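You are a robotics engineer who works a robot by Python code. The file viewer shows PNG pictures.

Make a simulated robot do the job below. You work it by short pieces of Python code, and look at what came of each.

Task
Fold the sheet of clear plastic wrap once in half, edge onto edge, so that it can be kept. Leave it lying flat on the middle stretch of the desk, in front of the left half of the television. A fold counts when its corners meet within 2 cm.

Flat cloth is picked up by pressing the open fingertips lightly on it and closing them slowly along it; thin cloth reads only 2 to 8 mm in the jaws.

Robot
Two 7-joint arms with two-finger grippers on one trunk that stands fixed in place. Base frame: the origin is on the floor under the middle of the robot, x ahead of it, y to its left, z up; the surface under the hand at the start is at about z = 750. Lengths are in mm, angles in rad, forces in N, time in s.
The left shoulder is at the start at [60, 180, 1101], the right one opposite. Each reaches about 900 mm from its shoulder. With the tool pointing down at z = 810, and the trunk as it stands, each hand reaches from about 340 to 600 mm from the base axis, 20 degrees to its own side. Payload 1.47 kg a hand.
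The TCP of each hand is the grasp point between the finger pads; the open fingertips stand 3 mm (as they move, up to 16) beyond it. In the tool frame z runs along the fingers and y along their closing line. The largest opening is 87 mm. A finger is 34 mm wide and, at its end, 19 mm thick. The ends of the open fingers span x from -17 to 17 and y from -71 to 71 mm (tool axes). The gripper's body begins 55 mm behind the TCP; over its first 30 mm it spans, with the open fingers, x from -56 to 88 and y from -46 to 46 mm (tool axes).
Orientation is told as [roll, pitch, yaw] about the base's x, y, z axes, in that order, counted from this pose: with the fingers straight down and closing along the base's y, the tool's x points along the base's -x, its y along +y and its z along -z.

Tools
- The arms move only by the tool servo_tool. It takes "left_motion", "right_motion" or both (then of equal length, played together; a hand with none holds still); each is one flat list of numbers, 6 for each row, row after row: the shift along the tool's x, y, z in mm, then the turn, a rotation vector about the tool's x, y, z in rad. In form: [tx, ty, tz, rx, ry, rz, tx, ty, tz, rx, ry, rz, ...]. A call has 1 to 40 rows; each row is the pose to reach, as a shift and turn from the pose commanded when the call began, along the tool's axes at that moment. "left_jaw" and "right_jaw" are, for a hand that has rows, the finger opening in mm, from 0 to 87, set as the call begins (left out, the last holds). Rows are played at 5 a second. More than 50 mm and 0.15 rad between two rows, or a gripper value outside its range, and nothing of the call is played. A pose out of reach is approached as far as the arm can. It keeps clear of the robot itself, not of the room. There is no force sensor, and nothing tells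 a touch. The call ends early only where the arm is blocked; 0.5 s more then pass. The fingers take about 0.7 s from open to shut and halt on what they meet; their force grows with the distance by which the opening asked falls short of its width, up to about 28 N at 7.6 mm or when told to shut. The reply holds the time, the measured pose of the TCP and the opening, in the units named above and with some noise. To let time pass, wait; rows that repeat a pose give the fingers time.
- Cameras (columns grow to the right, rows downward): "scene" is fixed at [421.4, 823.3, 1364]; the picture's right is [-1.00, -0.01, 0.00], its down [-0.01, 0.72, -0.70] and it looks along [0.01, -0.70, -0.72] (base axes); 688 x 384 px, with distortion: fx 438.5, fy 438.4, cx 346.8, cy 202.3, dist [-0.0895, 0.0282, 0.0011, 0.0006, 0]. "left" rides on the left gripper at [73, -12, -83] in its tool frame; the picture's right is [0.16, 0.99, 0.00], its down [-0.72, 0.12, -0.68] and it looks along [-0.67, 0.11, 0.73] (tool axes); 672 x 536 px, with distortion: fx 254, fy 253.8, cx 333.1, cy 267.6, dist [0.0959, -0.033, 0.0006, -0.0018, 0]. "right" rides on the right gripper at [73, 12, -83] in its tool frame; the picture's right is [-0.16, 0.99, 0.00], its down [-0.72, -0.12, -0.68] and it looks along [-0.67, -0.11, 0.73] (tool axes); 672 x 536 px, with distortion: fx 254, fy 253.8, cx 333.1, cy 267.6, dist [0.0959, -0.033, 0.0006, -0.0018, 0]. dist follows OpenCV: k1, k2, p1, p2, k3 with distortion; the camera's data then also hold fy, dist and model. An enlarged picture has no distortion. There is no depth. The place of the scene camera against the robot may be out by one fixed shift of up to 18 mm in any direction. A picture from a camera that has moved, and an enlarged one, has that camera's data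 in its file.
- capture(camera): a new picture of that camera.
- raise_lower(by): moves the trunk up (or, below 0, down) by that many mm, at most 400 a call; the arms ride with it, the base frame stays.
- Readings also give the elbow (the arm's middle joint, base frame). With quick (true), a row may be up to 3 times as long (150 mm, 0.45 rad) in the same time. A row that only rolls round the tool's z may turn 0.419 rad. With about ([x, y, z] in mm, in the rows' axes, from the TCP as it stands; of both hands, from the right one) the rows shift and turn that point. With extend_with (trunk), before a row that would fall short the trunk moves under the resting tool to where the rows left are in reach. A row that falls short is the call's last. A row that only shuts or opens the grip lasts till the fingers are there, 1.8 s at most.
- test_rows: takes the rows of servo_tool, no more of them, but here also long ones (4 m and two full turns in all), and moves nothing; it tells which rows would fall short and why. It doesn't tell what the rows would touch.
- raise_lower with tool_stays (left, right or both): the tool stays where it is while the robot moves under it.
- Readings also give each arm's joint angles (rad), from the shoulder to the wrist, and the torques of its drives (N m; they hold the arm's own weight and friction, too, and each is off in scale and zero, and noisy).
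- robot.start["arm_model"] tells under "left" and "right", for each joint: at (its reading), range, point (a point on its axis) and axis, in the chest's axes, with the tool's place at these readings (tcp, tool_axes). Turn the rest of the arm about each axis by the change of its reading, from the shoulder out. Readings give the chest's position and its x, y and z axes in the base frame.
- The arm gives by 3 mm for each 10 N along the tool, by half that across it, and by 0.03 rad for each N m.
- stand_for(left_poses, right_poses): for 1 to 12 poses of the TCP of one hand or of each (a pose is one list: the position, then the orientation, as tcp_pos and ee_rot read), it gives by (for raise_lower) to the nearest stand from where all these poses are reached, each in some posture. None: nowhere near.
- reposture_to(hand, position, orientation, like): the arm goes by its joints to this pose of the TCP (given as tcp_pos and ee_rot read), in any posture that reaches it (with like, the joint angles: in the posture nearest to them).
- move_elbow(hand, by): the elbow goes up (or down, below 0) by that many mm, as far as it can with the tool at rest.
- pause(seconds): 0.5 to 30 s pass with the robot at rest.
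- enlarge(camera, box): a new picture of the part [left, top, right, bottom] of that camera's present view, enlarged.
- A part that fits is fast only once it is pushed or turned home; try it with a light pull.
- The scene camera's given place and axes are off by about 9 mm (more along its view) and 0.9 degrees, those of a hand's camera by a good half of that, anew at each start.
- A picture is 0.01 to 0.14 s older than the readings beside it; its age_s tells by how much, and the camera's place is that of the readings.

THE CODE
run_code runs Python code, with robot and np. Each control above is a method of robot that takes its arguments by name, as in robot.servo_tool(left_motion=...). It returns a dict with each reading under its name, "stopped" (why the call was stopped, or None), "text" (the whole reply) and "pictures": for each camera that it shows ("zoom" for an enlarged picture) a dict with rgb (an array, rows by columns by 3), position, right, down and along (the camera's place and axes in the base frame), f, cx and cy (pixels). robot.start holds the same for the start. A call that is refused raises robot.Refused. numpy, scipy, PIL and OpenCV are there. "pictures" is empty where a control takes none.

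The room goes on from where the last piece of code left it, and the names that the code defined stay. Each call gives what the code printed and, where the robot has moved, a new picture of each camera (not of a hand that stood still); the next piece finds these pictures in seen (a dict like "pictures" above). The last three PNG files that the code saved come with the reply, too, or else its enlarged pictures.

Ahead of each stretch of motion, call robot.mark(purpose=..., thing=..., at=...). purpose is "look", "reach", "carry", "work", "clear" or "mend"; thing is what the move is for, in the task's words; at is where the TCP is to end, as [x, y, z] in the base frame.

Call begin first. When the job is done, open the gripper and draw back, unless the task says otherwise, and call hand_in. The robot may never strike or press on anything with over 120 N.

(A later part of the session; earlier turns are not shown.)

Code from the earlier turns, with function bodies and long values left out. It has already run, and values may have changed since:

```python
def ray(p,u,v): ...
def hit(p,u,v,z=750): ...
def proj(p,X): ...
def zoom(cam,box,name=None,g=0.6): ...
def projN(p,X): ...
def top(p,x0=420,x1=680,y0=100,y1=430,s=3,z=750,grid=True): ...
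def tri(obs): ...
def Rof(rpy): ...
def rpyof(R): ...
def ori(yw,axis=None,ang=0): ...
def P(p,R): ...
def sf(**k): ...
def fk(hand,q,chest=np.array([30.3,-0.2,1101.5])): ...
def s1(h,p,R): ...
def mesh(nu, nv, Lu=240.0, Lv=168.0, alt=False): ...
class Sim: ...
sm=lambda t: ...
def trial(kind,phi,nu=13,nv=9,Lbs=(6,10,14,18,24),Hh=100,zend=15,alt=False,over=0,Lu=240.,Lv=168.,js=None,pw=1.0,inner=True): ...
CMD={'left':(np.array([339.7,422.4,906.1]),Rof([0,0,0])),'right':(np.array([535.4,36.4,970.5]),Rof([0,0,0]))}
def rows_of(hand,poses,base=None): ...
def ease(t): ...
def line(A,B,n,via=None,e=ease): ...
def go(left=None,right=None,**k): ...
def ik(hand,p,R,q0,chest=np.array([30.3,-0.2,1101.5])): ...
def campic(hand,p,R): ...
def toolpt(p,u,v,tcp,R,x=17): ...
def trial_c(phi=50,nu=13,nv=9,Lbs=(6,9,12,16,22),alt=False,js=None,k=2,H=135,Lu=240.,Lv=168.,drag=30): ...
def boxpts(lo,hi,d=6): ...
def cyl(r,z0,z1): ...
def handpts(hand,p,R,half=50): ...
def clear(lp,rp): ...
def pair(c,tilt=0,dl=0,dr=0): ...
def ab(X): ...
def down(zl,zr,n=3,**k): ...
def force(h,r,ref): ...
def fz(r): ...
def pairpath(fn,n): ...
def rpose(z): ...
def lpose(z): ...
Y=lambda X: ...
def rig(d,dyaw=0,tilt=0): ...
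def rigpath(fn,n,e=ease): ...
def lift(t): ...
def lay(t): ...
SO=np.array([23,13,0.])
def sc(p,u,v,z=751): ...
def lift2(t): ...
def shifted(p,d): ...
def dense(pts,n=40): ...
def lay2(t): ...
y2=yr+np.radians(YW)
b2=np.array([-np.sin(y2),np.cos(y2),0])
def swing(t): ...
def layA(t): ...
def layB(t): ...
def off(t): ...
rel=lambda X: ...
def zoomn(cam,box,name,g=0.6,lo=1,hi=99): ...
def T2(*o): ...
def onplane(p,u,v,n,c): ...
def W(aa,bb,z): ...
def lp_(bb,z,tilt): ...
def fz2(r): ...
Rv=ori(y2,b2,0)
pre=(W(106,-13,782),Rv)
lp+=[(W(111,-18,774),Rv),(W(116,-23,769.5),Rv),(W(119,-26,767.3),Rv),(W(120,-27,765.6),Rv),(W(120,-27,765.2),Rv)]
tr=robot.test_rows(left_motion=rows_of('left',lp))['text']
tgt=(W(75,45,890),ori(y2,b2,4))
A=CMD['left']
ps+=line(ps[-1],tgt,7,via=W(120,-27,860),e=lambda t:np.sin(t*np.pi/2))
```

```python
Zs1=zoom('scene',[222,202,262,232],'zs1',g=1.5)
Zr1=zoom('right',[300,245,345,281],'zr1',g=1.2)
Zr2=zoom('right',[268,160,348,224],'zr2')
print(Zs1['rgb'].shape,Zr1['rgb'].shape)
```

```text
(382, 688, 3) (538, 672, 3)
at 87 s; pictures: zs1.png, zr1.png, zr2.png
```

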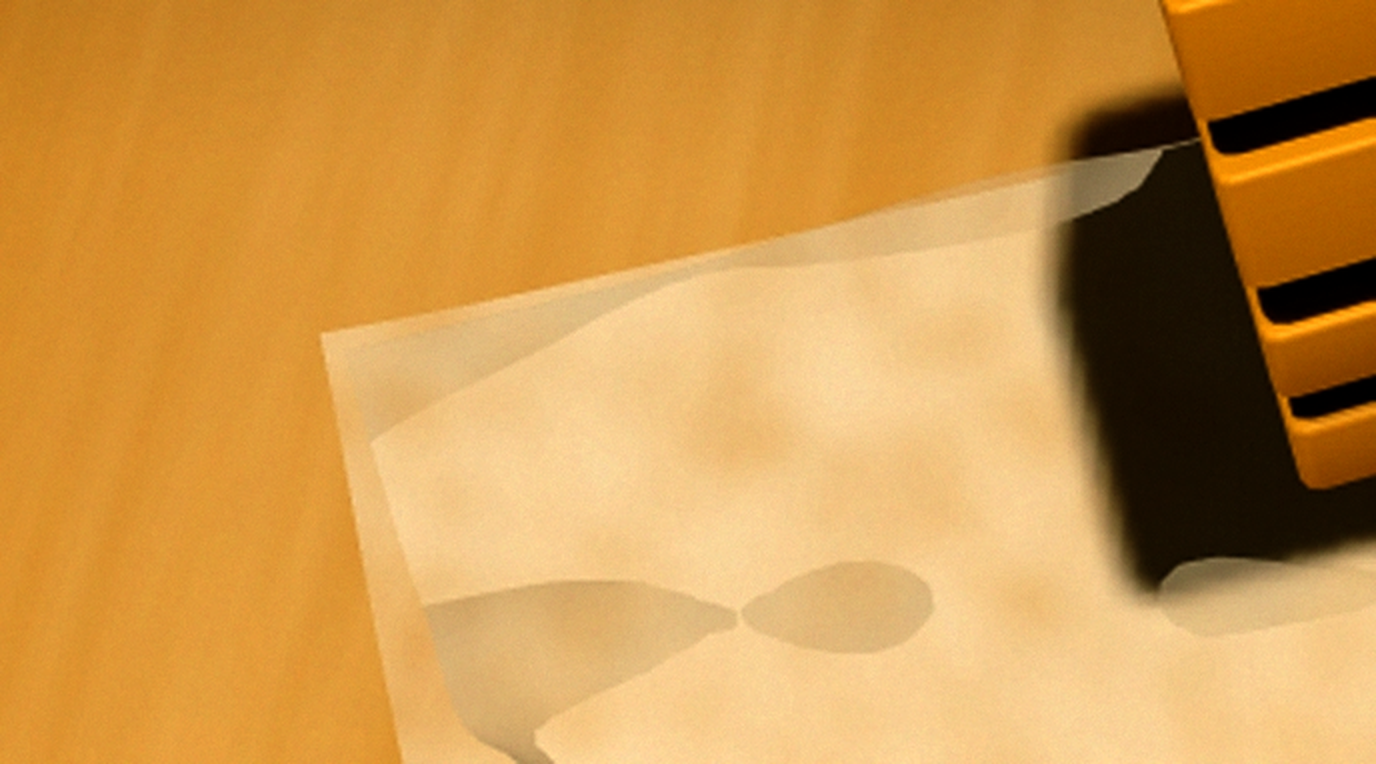

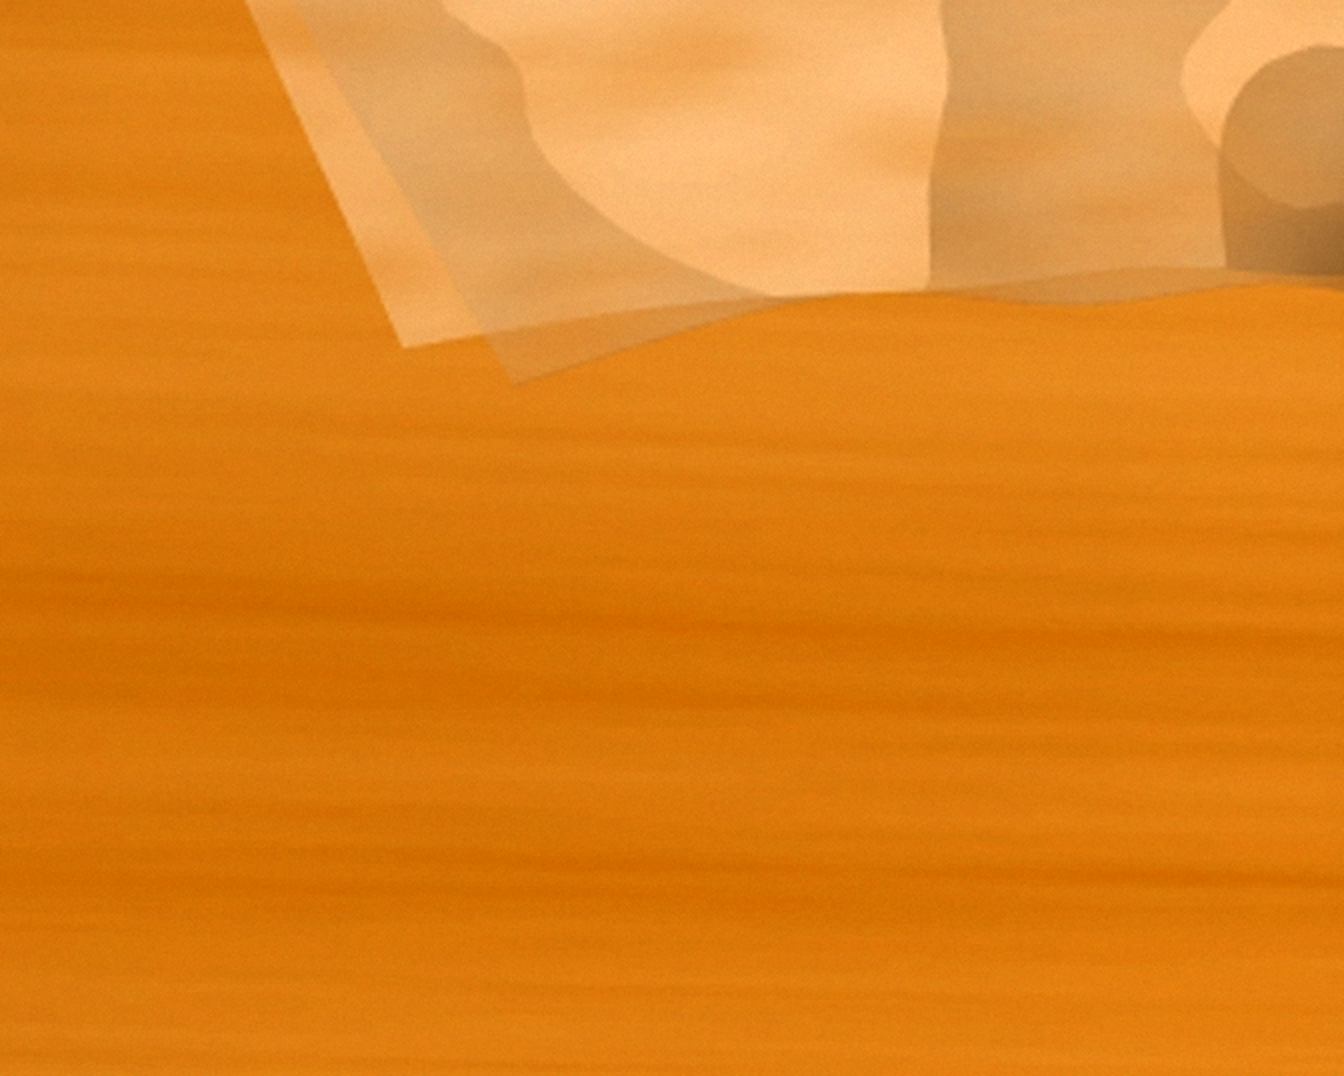

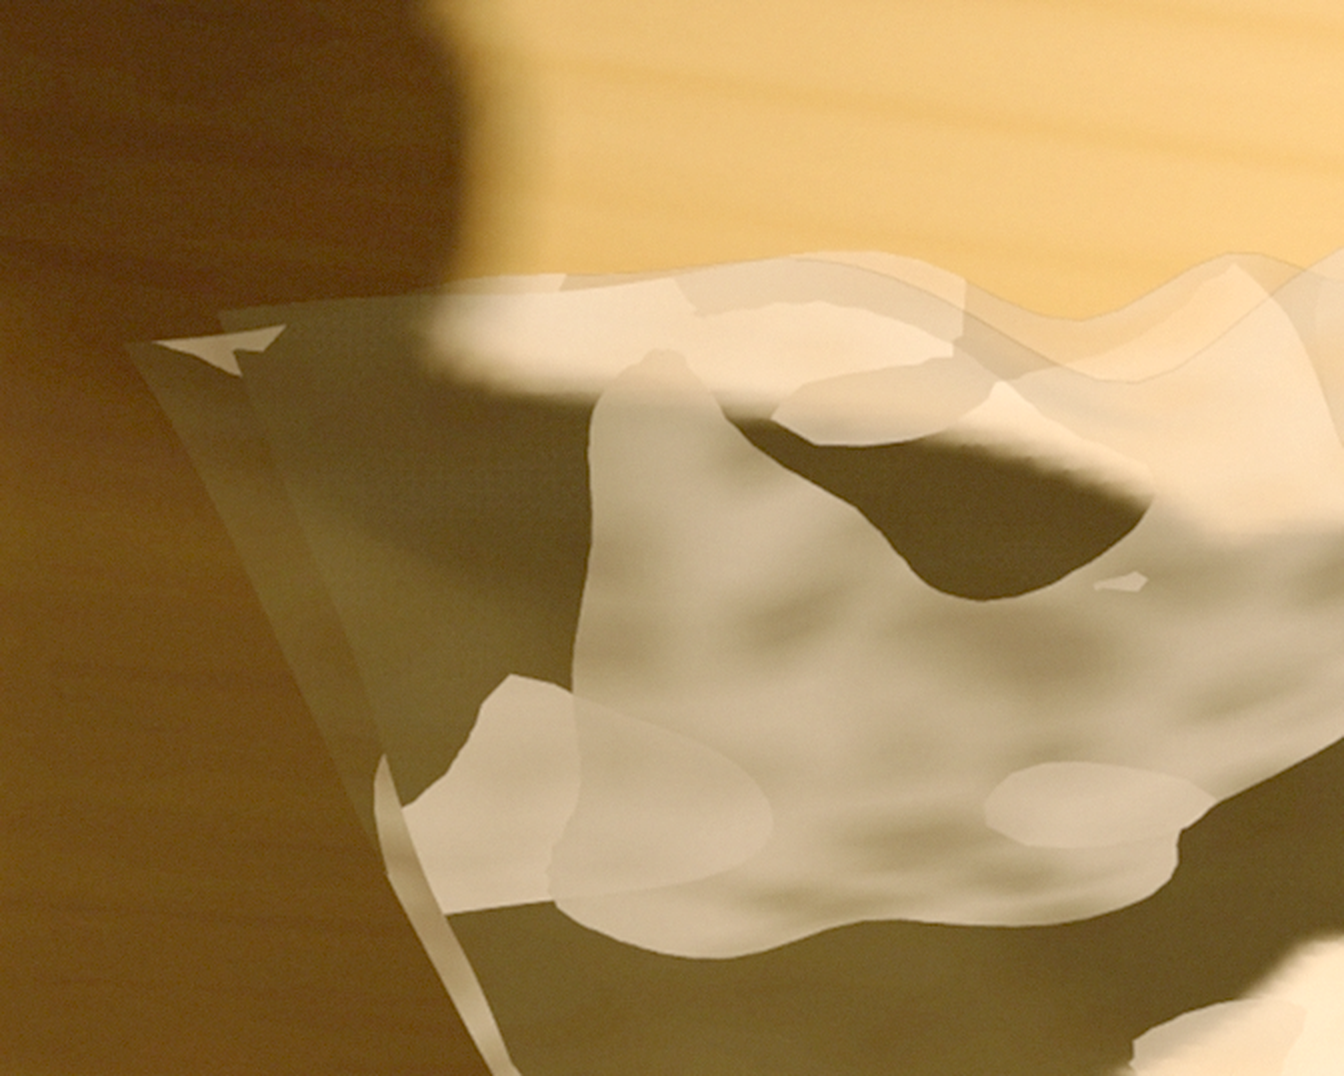

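```python
S1=shifted(Zs1,-SO-np.array([3,1.5,0])); R1=shifted(Zr1,-2*np.array(Zr1['along'])); R2=shifted(Zr2,-2*np.array(Zr2['along']))
b=T2((S1,321,334),(R1,403,347)); t=T2((S1,347,350),(R1,517,385))
print('far bottom',b,'far top',t,'gap',np.linalg.norm(b[0]-t[0]))
n1=hit(R2,124/2,343/2,750); n2=hit(R2,219/2,312/2,750)
print('near',n1,n2,np.linalg.norm(n1-n2))
Zs2=zoom('scene',[295,190,335,240],'zs2',g=0.5)
```

```text
far bottom (array([140.1, -71.8, 747.1]), array([1.7, 1.7])) far top (array([138.2, -65.3, 751.3]), array([1.8, 1.8])) gap 7.902635735016679
near [468.3 192.9 750. ] [465.2 198.3 750. ] 6.2341130550499635
at 87 s; pictures: zs2.png
```

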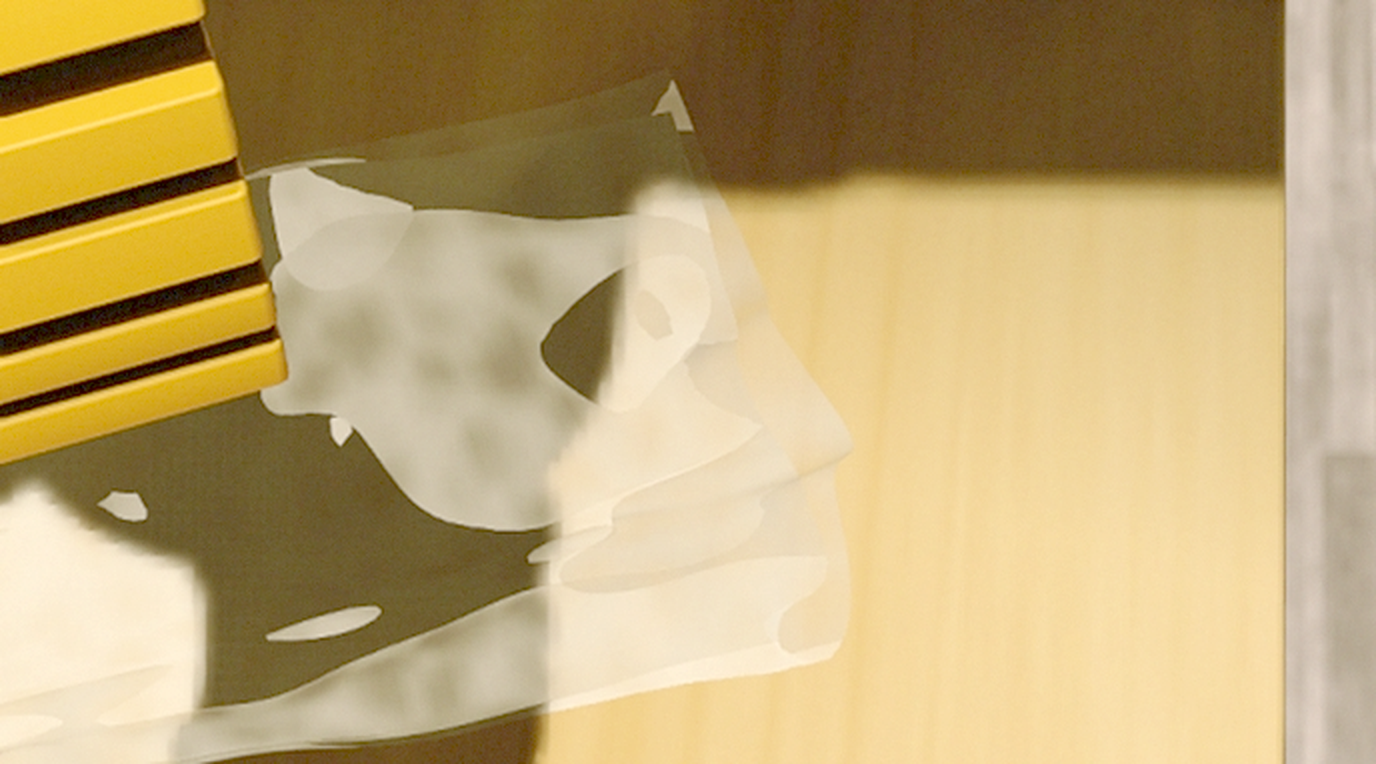

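```python
S2=shifted(Zs2,-SO-np.array([3,1.5,0]))
p=T2((S2,672,72),(R2,124,343)); q=T2((S2,679,113),(R2,219,312)); print(p,q,np.linalg.norm(p[0]-q[0]))
Zl=zoom('left',[130,0,400,230],'zl',g=0.7)
Zr3=zoom('right',[255,140,425,276],'zr3',g=0.7)
Zs3=zoom('scene',[232,222,302,261],'zs3',g=1.0)
```

```text
(array([-31.3, -71. , 750.2]), array([0.6, 0.6])) (array([-30.5, -65.5, 748.2]), array([0.5, 0.5])) 5.867564563844686
at 87 s; pictures: zl.png, zr3.png, zs3.png
```

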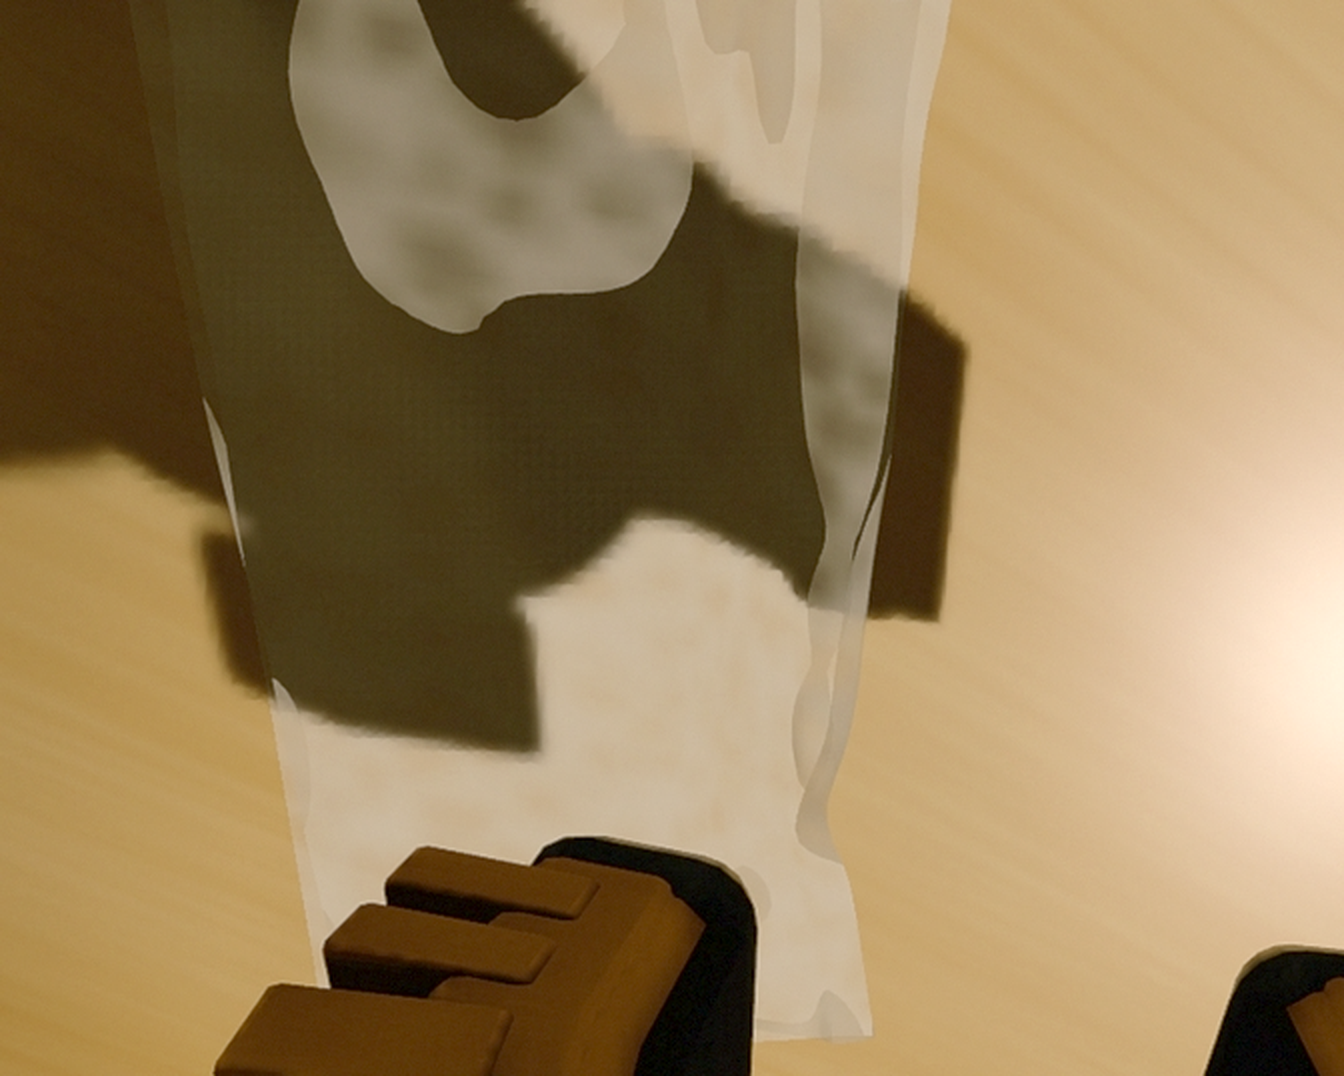

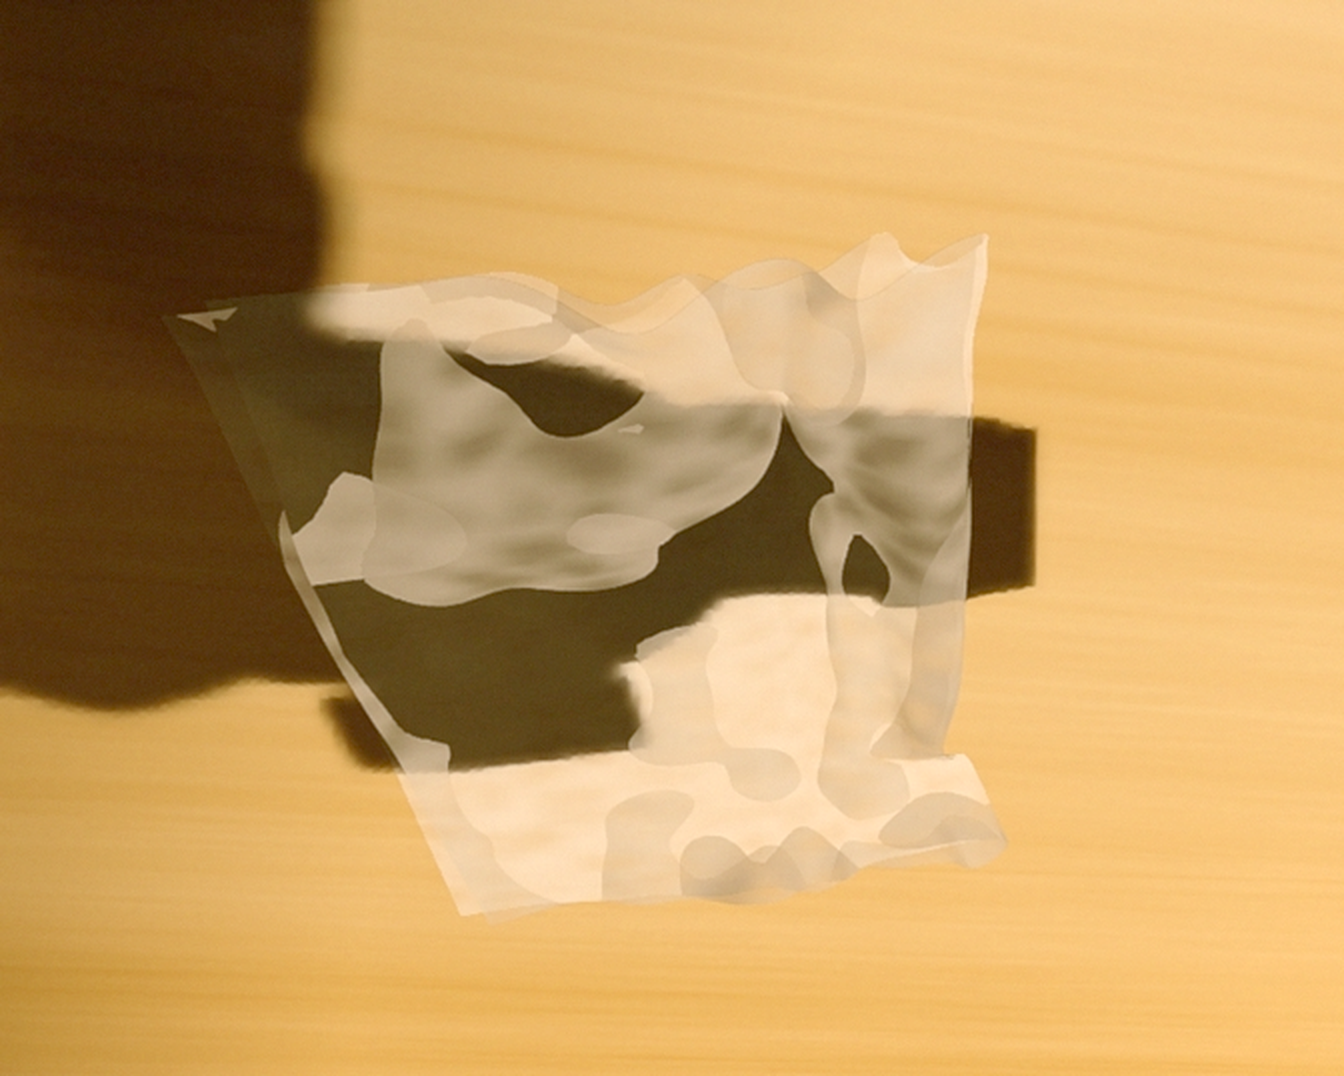

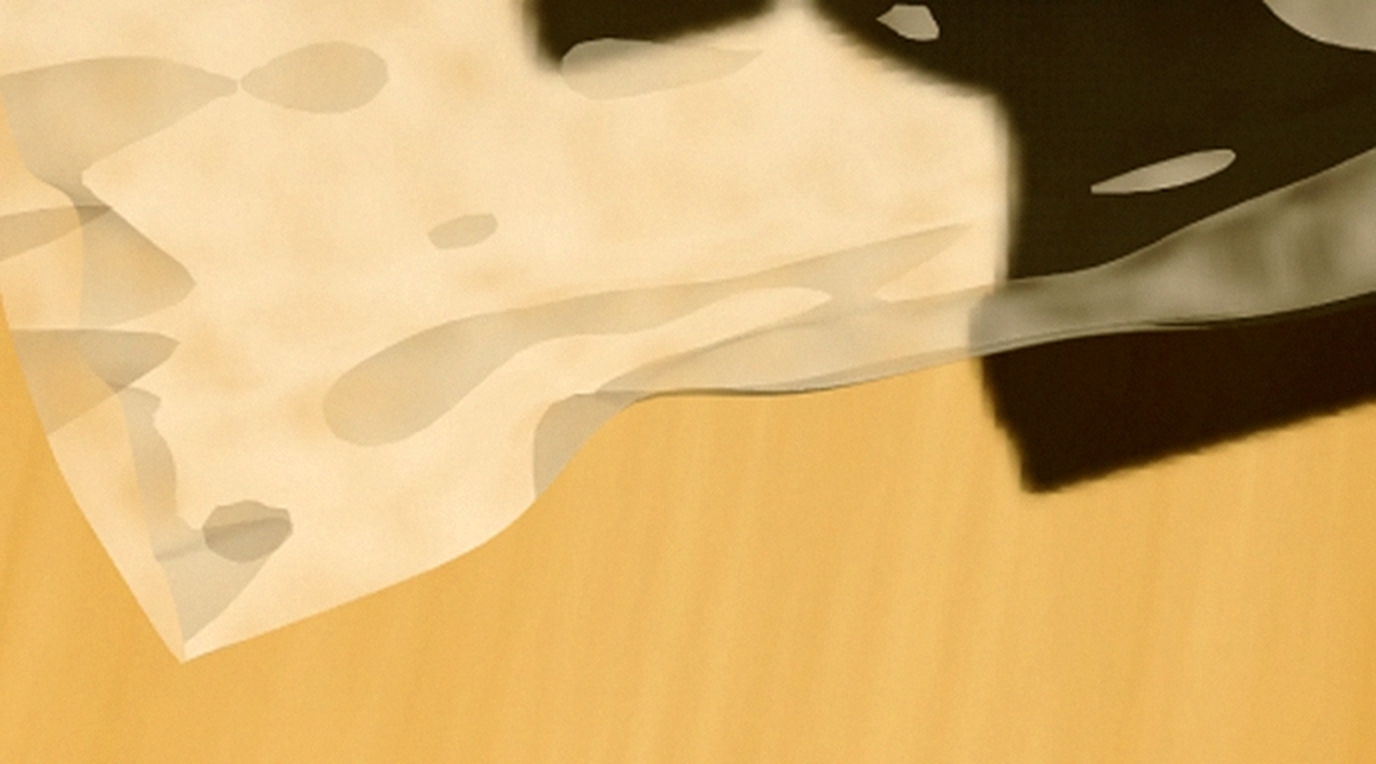

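```python
S3=shifted(Zs3,-SO-np.array([3,1.5,0])); L3=shifted(Zl,7*np.array(Zl['along'])); R3=shifted(Zr3,-2*np.array(Zr3['along']))
sp=[(183,661),(480,545),(640,400),(800,392),(1000,352),(1200,322),(1376,295)]
lp=[(873,1036),(845,868),(828,815),(850,720),(868,620),(890,440),(905,290),(920,180),(948,0)]
rp=[(1007,843),(968,757),(945,750),(962,640),(970,480),(975,330),(988,235)]
for z in (750,755,760,765):
    print('z',z)
    for nm,P,pts in (('s',S3,sp),('l',L3,lp),('r',R3,rp)):
        print(' ',nm,[tuple(np.round(rel(hit(P,u/2,v/2,z))[:2]).astype(int).tolist()) for u,v in pts])
```

```text
z 750
  s [(131, 34), (103, 29), (86, 17), (72, 21), (53, 22), (35, 25), (19, 27)]
  l [(141, 35), (107, 26), (97, 22), (81, 25), (65, 26), (39, 27), (21, 27), (9, 28), (-9, 29)]
  r [(130, 37), (97, 29), (93, 25), (61, 28), (22, 29), (-8, 29), (-24, 31)]
z 755
  s [(131, 38), (103, 33), (86, 21), (72, 25), (54, 26), (36, 29), (19, 31)]
  l [(138, 35), (105, 27), (96, 23), (79, 25), (63, 27), (39, 27), (21, 27), (9, 28), (-8, 29)]
  r [(121, 36), (88, 29), (85, 25), (54, 27), (15, 28), (-13, 29), (-29, 30)]
z 760
  s [(131, 42), (103, 38), (87, 26), (73, 29), (54, 31), (36, 33), (20, 35)]
  l [(135, 35), (103, 27), (94, 23), (78, 25), (62, 27), (38, 27), (21, 28), (9, 28), (-8, 29)]
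  r [(111, 35), (80, 28), (77, 24), (46, 27), (9, 27), (-19, 28), (-34, 29)]
z 765
  s [(130, 46), (103, 42), (87, 30), (73, 34), (55, 35), (37, 37), (21, 39)]
  l [(132, 35), (100, 27), (92, 23), (76, 26), (61, 27), (38, 28), (21, 28), (10, 28), (-7, 30)]
  r [(102, 34), (72, 27), (69, 23), (39, 26), (3, 27), (-25, 27), (-39, 28)]
at 87 s; pictures: none, as the robot has not moved
```

```python
tgt=(np.array([390.,430.,910.]),ori(np.radians(15),b2,4))
ps=line(CMD['left'],tgt,7)
print(robot.test_rows(left_motion=rows_of('left',ps))['text'][:200])
try: print([clear(p,CMD['right']) for p in ps])
except Exception as e: print('clear',e)
```

```text
every row is in reach
clear matmul: Input operand 1 does not have enough dimensions (has 0, gufunc core with signature (n?,k),(k,m?)->(n?,m?) requires 1)
at 87 s; pictures: scene
```

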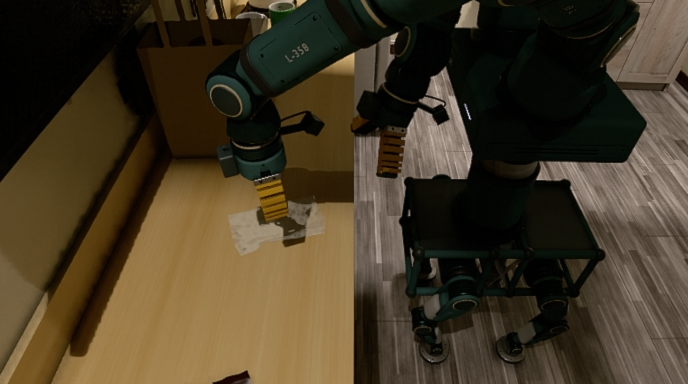

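```python
robot.mark(purpose='clear',thing='sheet of clear plastic wrap',at=[390,430,910])
r=go(left=ps,left_jaw=87)
Zs=zoom('scene',[215,185,345,275],'zs',g=0.8)
Zr=zoom('right',[255,140,425,276],'zr3',g=0.8)
```

```text
left cmd [390. 430. 910.] meas [388.7 431.3 908.8] rot [-0.007, 0.069, 0.262] w 86.7 tq [-3.22, -18.35, 4.32, -4.65, 0.0, 0.01, 0.08]
t 88.9 stopped None chest [28.8, -0.4, 1098.5]
at 89 s; pictures: scene, left, zs.png, zr3.png
```

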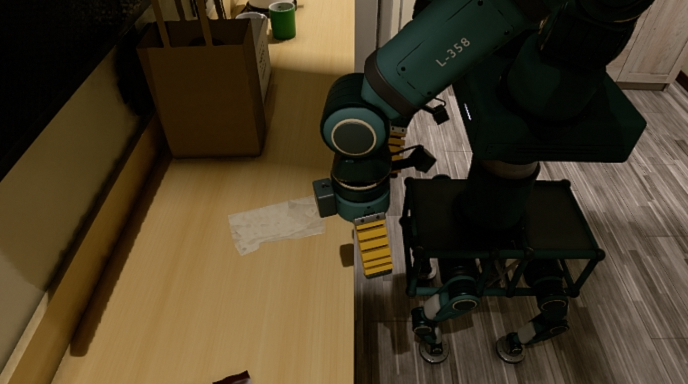

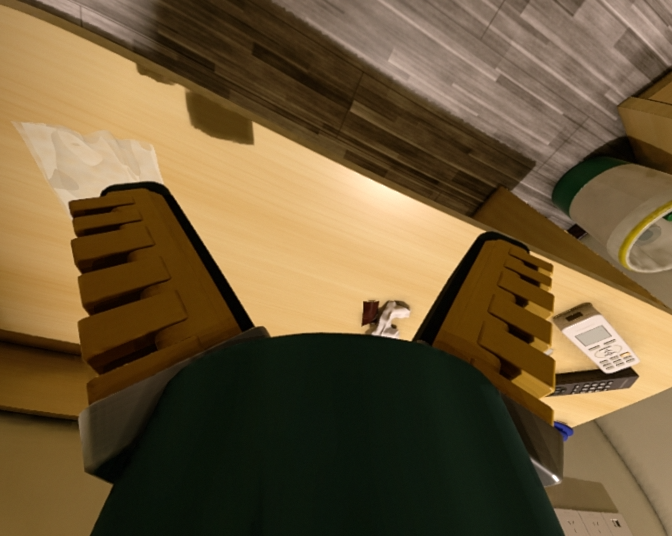

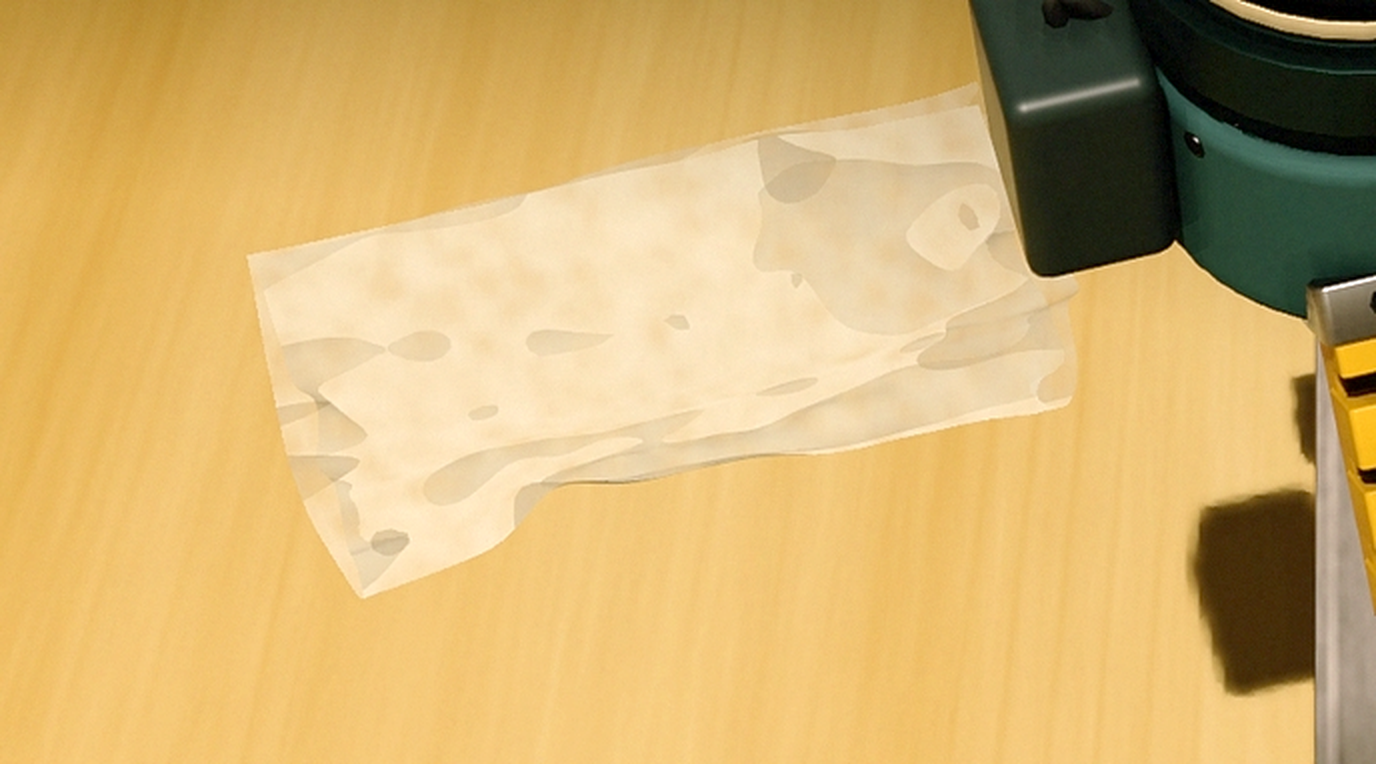

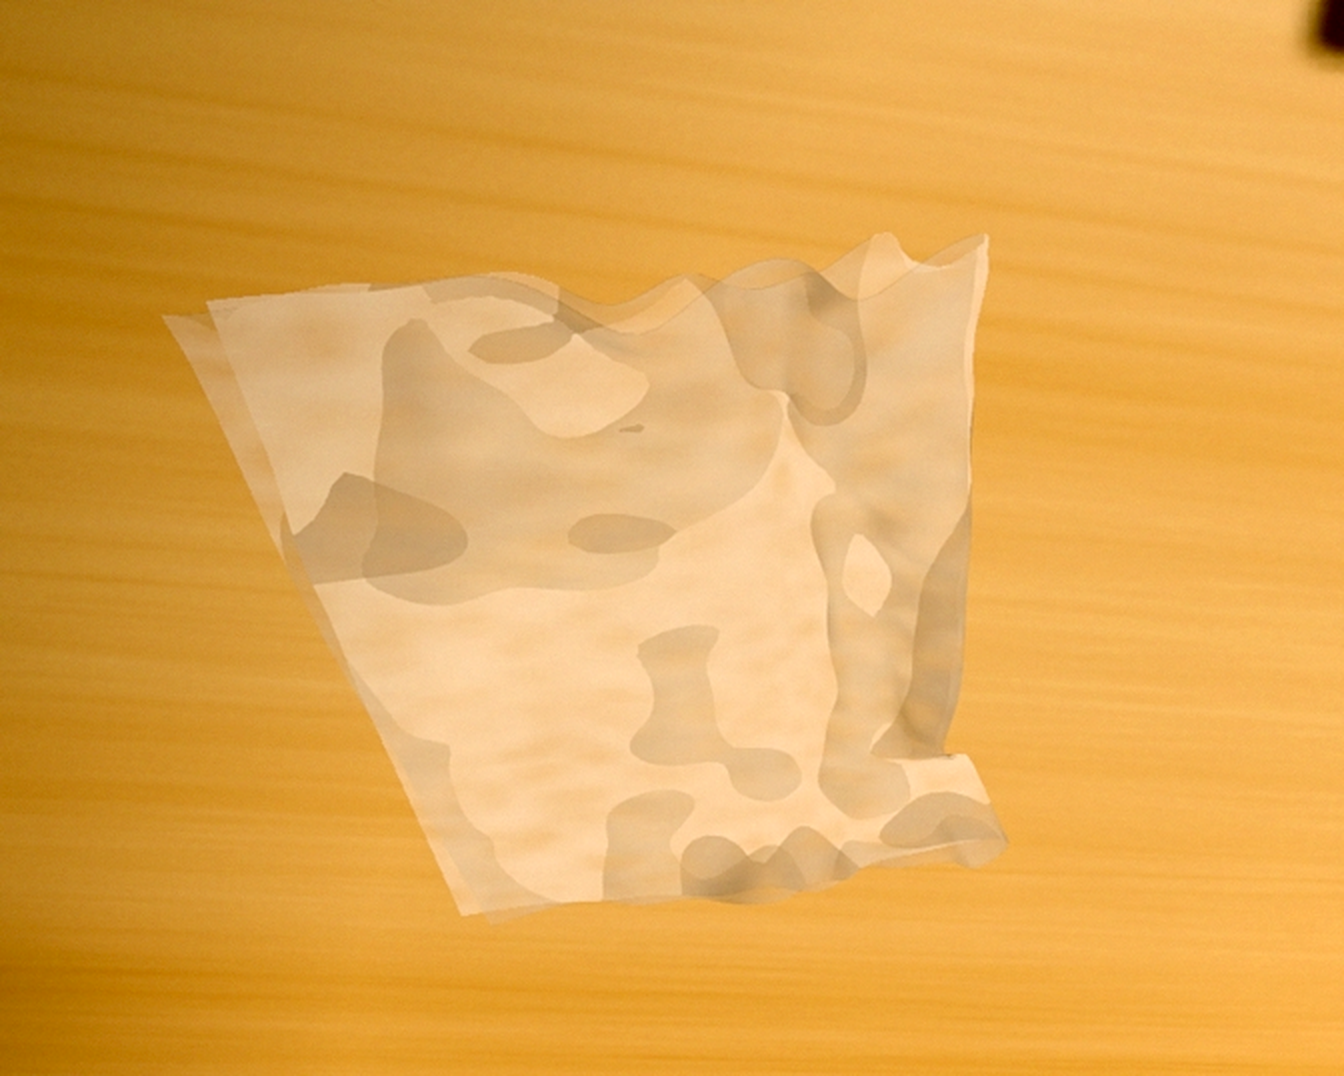

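Request:
hand_in()

```text
Handed in.
```

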